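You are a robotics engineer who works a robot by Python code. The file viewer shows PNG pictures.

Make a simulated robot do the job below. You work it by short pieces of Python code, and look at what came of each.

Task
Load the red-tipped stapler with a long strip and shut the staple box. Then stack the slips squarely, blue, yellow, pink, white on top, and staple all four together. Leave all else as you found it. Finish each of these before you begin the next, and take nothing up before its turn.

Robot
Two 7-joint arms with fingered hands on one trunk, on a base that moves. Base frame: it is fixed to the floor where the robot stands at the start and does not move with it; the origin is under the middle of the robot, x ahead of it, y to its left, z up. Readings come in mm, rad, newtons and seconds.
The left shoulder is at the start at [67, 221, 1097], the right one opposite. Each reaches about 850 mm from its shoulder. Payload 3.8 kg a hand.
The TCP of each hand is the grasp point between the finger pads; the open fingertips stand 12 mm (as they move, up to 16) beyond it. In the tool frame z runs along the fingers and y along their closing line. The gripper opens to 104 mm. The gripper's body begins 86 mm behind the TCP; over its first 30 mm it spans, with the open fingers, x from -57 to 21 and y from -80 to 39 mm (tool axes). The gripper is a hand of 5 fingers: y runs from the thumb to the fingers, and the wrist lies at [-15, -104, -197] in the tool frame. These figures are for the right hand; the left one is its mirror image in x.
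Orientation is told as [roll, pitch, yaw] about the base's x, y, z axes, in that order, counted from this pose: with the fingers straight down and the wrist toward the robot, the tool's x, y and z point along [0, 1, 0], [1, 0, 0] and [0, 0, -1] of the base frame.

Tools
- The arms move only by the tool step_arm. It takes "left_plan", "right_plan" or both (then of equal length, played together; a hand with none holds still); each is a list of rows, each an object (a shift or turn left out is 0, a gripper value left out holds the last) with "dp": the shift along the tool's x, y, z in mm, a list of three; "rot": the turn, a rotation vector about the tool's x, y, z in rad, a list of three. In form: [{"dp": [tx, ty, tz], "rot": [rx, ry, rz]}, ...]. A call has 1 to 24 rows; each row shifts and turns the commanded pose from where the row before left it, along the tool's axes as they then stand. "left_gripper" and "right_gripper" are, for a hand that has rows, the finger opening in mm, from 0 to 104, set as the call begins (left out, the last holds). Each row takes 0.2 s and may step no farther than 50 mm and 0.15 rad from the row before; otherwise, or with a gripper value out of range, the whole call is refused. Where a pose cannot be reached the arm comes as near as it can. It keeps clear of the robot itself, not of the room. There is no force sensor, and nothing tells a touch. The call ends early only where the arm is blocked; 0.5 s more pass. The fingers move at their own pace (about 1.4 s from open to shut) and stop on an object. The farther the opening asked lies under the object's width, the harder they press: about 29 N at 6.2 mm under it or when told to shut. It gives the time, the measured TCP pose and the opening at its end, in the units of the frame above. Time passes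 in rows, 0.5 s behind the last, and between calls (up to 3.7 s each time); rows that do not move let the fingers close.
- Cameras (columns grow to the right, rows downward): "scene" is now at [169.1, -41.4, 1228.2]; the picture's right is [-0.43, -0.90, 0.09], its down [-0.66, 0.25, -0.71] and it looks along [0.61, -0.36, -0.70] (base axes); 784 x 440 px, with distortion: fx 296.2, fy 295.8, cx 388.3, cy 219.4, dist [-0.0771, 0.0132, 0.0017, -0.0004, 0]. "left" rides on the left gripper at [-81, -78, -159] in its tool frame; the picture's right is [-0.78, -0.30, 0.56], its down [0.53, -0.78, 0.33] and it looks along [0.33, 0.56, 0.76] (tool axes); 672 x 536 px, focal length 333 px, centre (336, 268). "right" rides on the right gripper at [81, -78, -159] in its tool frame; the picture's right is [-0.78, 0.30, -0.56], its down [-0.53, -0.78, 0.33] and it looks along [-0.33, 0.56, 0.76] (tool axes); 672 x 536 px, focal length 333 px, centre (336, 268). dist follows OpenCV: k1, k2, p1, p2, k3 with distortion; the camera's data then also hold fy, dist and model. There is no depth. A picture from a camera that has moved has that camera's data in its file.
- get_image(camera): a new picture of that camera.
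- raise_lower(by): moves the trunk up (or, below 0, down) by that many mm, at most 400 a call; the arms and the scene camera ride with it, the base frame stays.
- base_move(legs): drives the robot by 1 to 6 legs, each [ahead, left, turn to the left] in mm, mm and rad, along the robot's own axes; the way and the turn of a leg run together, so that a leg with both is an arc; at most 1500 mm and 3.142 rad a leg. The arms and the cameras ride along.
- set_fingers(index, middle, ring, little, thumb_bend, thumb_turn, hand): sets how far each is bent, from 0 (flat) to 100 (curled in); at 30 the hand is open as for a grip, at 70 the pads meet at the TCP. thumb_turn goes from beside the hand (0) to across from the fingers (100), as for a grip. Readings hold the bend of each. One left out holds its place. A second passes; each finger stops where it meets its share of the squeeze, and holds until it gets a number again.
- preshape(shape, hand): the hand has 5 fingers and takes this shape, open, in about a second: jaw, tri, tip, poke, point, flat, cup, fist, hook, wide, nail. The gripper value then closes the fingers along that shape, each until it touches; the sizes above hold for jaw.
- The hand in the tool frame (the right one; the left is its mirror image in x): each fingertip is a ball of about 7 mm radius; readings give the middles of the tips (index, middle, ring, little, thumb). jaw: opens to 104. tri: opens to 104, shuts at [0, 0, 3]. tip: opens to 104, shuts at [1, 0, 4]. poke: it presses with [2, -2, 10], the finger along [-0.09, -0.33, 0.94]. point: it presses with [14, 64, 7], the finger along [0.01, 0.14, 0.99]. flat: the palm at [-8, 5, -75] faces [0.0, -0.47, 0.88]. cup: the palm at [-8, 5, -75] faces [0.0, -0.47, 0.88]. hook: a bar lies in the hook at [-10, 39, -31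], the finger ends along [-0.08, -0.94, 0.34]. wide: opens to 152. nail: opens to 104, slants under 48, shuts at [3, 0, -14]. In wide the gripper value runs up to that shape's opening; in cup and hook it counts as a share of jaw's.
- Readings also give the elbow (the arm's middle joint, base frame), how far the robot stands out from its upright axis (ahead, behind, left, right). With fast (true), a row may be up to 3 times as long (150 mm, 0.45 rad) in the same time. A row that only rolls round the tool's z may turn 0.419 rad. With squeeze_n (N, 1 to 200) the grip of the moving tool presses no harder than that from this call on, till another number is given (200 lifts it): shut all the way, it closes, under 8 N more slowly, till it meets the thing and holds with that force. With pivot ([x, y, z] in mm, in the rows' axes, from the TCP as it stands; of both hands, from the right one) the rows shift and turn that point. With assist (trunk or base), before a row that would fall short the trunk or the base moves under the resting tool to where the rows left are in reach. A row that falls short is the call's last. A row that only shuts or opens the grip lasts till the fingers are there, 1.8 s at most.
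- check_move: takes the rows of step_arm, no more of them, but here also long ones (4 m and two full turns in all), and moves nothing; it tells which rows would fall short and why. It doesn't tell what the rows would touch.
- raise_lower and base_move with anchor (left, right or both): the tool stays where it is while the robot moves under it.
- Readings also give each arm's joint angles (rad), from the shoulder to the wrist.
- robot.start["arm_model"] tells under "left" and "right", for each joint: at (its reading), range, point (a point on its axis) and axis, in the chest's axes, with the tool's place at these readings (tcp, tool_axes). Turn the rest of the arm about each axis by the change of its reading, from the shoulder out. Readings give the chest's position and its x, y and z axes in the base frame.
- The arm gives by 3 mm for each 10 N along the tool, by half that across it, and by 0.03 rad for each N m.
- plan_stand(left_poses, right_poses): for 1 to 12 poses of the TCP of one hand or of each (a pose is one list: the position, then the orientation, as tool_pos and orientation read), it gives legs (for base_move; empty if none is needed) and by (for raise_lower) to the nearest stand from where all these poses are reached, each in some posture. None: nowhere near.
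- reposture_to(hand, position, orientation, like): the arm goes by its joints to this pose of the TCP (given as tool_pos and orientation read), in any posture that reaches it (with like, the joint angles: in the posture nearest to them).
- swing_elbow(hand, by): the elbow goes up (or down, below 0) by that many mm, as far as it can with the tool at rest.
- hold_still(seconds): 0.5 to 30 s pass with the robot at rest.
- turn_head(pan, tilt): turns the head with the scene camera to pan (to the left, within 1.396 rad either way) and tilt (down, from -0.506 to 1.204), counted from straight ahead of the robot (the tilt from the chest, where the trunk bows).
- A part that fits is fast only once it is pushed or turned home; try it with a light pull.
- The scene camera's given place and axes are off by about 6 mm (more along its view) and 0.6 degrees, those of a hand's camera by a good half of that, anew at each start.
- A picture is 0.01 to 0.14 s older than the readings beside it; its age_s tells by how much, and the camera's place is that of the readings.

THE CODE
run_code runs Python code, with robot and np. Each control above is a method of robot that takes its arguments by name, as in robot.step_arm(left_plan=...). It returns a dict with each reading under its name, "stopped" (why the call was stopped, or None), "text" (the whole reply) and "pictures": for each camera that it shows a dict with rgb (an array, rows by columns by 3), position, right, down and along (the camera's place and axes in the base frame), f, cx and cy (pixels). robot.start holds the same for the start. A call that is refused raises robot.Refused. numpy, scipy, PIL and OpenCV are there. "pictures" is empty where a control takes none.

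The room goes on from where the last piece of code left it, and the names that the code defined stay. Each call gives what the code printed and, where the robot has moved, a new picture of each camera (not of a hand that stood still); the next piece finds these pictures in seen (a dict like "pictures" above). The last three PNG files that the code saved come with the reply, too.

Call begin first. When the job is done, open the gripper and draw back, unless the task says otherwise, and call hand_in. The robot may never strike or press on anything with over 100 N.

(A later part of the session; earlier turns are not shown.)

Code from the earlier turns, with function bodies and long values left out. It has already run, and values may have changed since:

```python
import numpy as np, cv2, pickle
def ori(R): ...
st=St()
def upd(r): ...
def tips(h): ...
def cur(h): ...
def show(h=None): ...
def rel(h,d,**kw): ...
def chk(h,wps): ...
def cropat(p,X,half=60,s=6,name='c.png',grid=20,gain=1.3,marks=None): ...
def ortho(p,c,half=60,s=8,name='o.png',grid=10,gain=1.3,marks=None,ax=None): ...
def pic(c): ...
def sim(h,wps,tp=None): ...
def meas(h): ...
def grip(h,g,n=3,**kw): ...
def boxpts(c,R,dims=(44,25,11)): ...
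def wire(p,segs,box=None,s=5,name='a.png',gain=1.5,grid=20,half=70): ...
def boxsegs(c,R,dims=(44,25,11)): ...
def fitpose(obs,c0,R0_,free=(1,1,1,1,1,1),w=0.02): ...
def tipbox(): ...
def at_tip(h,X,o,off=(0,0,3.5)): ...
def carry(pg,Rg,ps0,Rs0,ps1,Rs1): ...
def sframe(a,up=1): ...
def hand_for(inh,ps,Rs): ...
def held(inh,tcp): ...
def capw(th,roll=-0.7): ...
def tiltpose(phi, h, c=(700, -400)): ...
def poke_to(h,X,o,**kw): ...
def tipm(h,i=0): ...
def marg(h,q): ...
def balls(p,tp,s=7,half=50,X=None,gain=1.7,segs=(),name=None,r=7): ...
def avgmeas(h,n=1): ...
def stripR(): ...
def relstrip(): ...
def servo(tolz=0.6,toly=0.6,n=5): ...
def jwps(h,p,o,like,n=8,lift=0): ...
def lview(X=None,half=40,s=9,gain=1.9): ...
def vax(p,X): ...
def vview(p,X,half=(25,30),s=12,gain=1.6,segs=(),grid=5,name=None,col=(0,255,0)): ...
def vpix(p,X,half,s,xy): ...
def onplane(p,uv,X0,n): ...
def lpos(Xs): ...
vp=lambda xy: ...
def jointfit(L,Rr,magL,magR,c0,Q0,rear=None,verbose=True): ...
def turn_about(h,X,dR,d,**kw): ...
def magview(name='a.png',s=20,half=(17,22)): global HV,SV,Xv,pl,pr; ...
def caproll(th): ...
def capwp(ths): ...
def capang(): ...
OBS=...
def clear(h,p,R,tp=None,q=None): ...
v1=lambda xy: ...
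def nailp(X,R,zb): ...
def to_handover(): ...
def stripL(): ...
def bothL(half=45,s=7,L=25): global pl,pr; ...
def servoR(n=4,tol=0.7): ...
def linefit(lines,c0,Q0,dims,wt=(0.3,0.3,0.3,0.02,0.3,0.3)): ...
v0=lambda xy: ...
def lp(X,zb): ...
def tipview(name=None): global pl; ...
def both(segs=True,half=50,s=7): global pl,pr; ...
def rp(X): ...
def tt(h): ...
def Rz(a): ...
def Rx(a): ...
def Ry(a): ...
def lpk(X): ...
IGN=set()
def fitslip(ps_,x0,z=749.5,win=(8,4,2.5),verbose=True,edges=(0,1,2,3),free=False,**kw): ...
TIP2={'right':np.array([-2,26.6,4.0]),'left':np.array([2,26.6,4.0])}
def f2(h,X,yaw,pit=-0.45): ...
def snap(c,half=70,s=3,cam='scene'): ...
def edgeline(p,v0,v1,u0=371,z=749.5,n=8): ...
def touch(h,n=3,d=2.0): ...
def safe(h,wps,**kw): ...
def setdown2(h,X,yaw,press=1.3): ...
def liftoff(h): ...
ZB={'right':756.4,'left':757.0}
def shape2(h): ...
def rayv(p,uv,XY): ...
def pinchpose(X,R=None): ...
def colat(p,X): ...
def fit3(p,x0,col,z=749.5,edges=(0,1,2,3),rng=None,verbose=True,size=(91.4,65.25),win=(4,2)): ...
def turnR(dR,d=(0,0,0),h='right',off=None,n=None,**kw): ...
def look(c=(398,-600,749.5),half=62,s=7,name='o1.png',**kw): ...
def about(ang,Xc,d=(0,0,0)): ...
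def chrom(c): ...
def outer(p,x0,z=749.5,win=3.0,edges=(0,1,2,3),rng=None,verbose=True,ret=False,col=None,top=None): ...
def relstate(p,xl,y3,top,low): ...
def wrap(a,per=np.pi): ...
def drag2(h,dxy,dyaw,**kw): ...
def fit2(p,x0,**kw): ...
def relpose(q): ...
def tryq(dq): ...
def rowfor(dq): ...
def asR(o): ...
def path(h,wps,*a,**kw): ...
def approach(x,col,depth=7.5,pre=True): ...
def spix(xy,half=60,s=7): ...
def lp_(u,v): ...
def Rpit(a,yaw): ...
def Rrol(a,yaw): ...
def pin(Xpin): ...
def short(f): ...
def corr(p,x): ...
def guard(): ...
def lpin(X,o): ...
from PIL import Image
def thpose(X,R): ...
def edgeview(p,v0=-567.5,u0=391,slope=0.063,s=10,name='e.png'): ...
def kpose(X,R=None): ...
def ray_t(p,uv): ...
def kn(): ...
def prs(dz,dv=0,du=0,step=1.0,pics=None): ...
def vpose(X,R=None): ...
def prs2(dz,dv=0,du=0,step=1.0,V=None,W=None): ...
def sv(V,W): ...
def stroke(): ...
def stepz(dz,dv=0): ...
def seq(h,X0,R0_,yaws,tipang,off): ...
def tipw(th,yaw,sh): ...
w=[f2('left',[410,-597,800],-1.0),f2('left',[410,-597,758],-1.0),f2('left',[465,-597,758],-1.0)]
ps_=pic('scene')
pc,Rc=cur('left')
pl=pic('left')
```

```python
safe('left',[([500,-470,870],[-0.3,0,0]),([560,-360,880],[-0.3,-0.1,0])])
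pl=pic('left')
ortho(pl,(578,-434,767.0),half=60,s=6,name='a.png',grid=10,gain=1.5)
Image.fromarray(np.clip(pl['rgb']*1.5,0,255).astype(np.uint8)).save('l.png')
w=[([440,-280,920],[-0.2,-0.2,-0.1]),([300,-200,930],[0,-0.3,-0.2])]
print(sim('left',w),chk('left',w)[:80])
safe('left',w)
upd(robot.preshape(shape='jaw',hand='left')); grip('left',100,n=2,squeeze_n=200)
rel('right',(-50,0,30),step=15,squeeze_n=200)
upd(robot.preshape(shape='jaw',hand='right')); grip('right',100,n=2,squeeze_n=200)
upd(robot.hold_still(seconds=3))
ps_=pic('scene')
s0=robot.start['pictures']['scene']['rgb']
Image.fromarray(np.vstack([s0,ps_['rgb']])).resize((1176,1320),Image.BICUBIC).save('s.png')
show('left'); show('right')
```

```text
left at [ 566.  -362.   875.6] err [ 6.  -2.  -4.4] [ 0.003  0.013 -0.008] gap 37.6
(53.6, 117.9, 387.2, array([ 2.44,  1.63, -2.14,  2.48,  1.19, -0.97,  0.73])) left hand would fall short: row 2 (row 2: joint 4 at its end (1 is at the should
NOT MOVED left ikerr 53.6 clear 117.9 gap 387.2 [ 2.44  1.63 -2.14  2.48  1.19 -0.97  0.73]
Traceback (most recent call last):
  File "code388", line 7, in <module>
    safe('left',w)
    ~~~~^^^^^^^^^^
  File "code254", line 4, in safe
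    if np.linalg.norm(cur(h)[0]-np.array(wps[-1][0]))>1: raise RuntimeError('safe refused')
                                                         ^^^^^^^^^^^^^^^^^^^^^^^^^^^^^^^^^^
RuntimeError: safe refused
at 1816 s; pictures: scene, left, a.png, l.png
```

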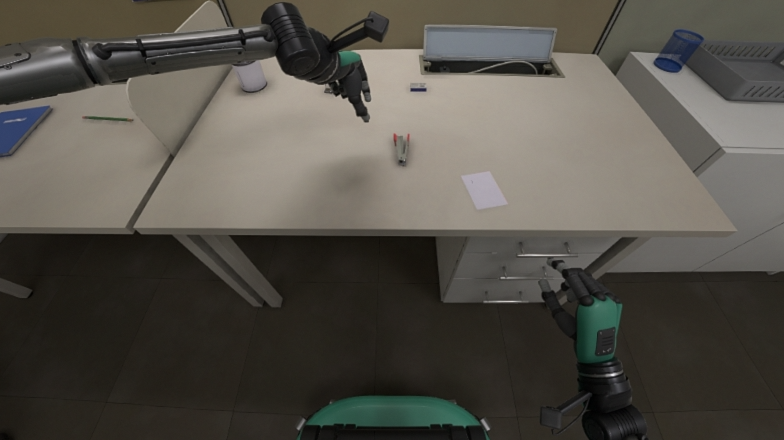

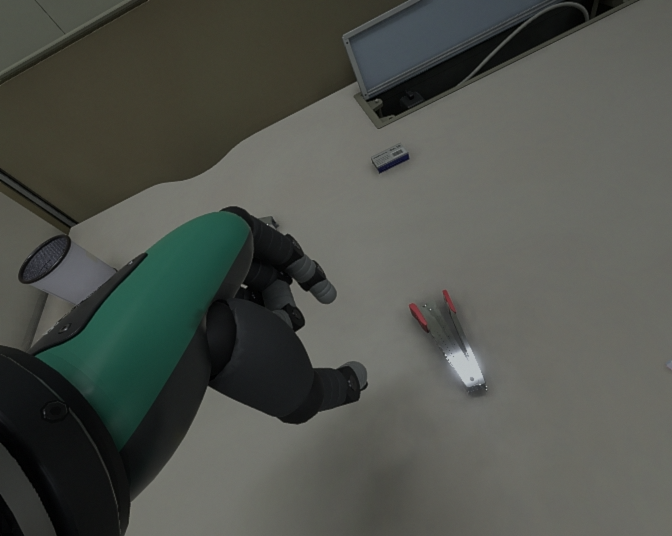

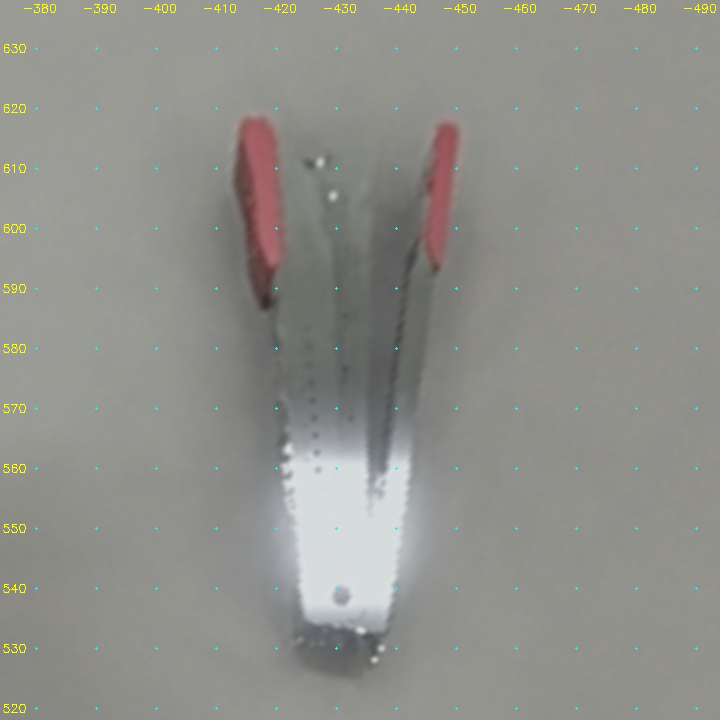

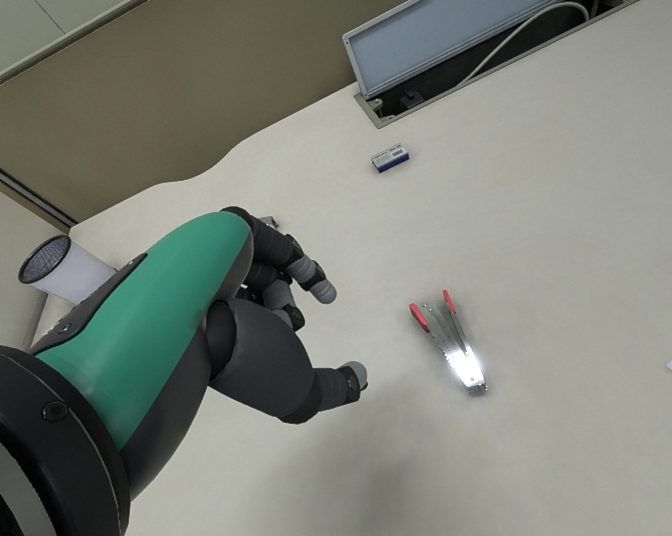

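```python
for w in ([([480,-280,890],[-0.2,-0.5,-0.1]),([370,-170,900],[0,-0.9,0.0])],[([480,-280,890],[-0.2,-0.5,-0.1]),([420,-200,900],[0,-0.8,0.0])],[([480,-280,900],[-0.2,-0.5,-0.1])]):
    s_=sim('left',w); t_=chk('left',w); print(s_,t_[:60])
    if s_[0]<1 and t_.startswith('every'): break
safe('left',w)
upd(robot.preshape(shape='jaw',hand='left')); grip('left',100,n=2,squeeze_n=200)
rel('right',(-30,0,40),step=15,squeeze_n=200)
upd(robot.preshape(shape='jaw',hand='right')); grip('right',100,n=2,squeeze_n=200)
upd(robot.hold_still(seconds=3))
ps_=pic('scene')
s0=robot.start['pictures']['scene']['rgb']
Image.fromarray(np.vstack([s0,ps_['rgb']])).resize((1176,1320),Image.BICUBIC).save('s.png')
show('left'); show('right')
```

```text
(15.9, 114.6, 369.8, array([ 1.6 ,  1.53, -2.11,  2.48, -0.85, -1.12,  2.04])) left hand would fall short: row 2 (row 2: joint 4 at its end
(0.0, 114.6, 370.2, array([ 1.67,  1.35, -1.97,  2.44, -0.41, -1.14,  1.84])) every row is in reach
left fingertips at the last pose, as n
left at [ 425.2 -202.3  898.4] err [ 5.2 -2.3 -1.6] [ 0.003  0.009 -0.001] gap 37.7
left gap 96.4 idx [-6.1, 56.9, 2.6] thumb [0.0, -57.5, 1.2] pos [ 425.6 -202.4  898.1]
right at [ 245.6 -674.3  795.7] err [2.  2.1 1.3] [ 0.002 -0.001 -0.007] gap 33.8
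right gap 97.2 idx [5.5, 57.0, 2.9] thumb [0.5, -58.5, 2.7] pos [ 246.1 -674.3  795.5]
left [ 425.5 -202.4  898.1] [ 0.006 -0.789 -0.006] gap 96.4 jaw q [ 1.65  1.34 -1.93  2.42 -0.38 -1.13  1.82] elb [  59.   85. 1072.]
right [ 246.1 -674.3  795.5] [ 0.469 -1.203 -0.253] gap 97.2 jaw q [-0.86  0.55  0.06  2.14  0.55  0.84  0.  ] elb [-232. -791.  947.]
at 1826 s; pictures: scene, right, left, s.png
```

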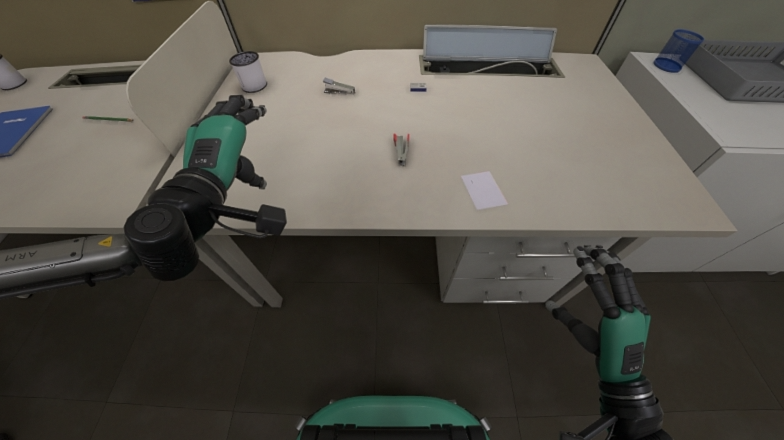

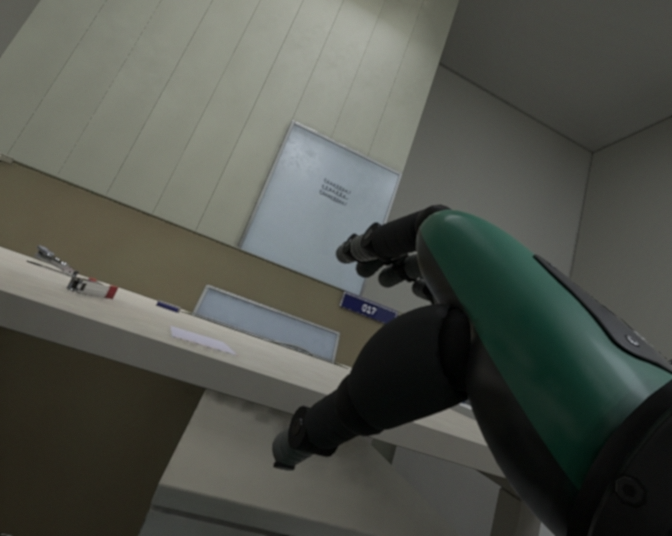

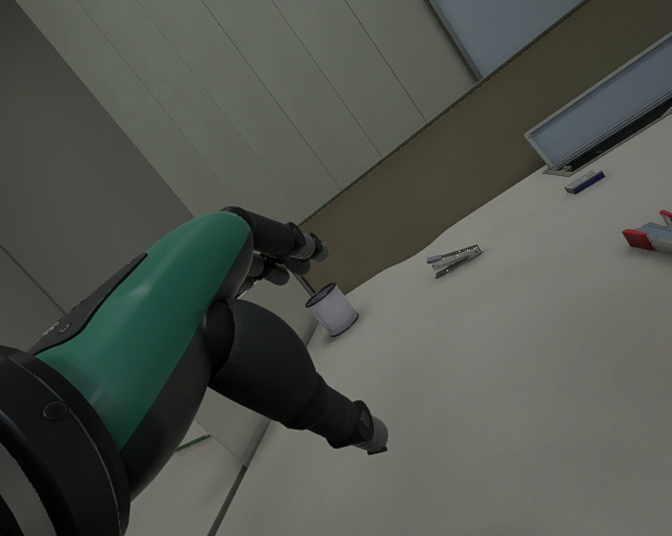

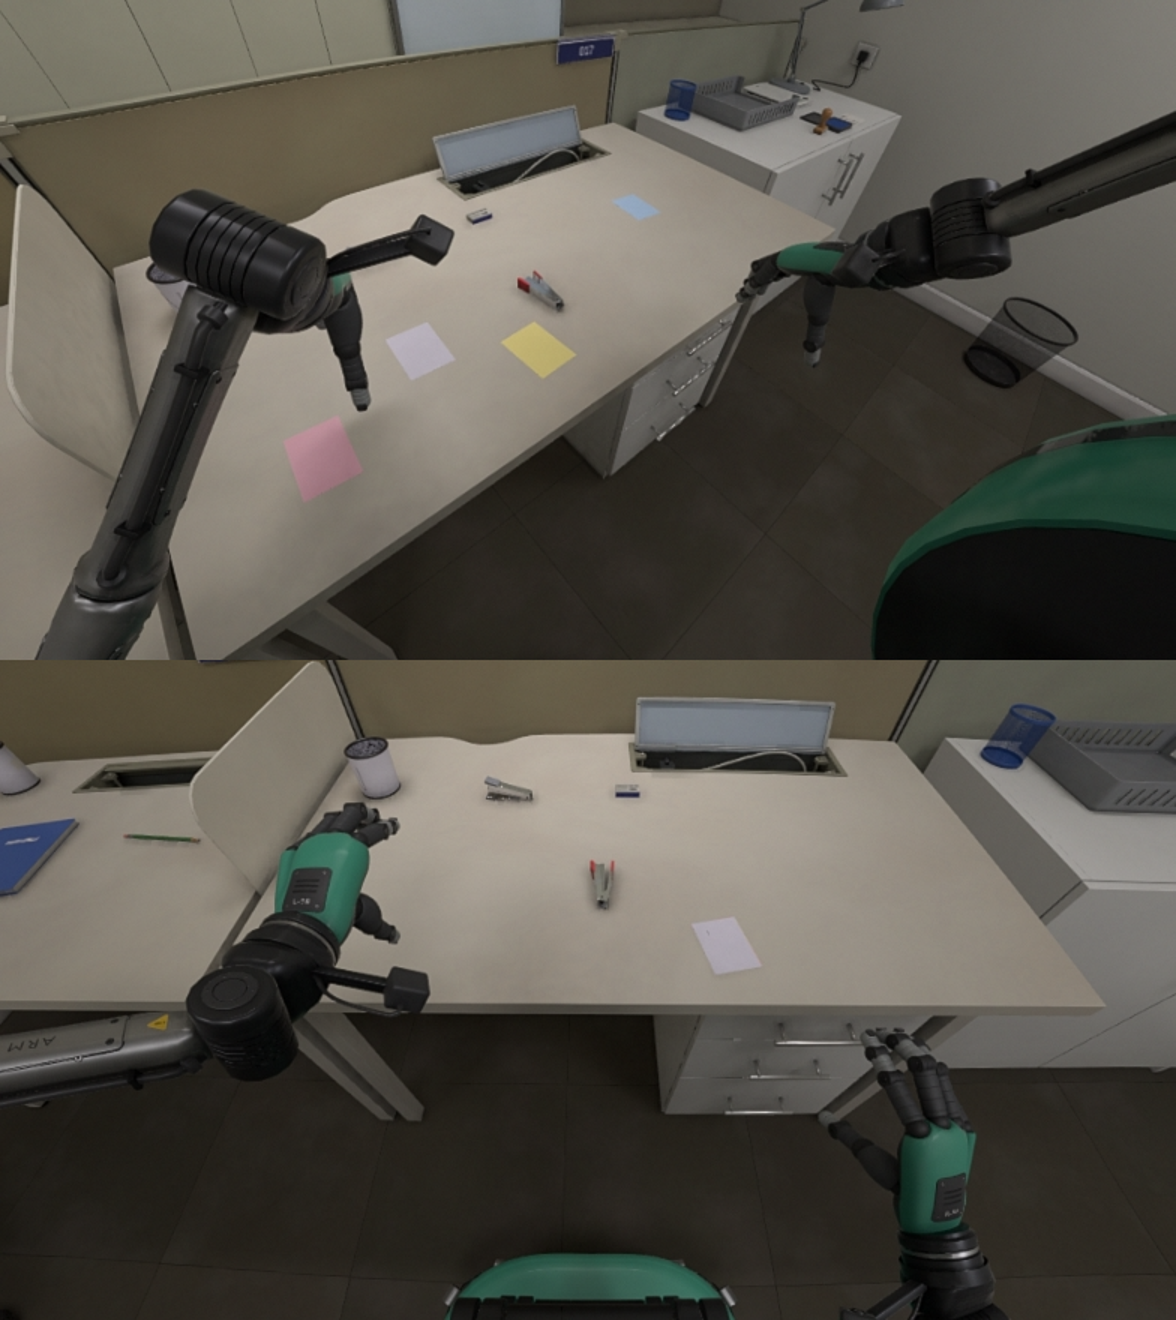

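Request:
hand_in()

```text
Handed in.
```

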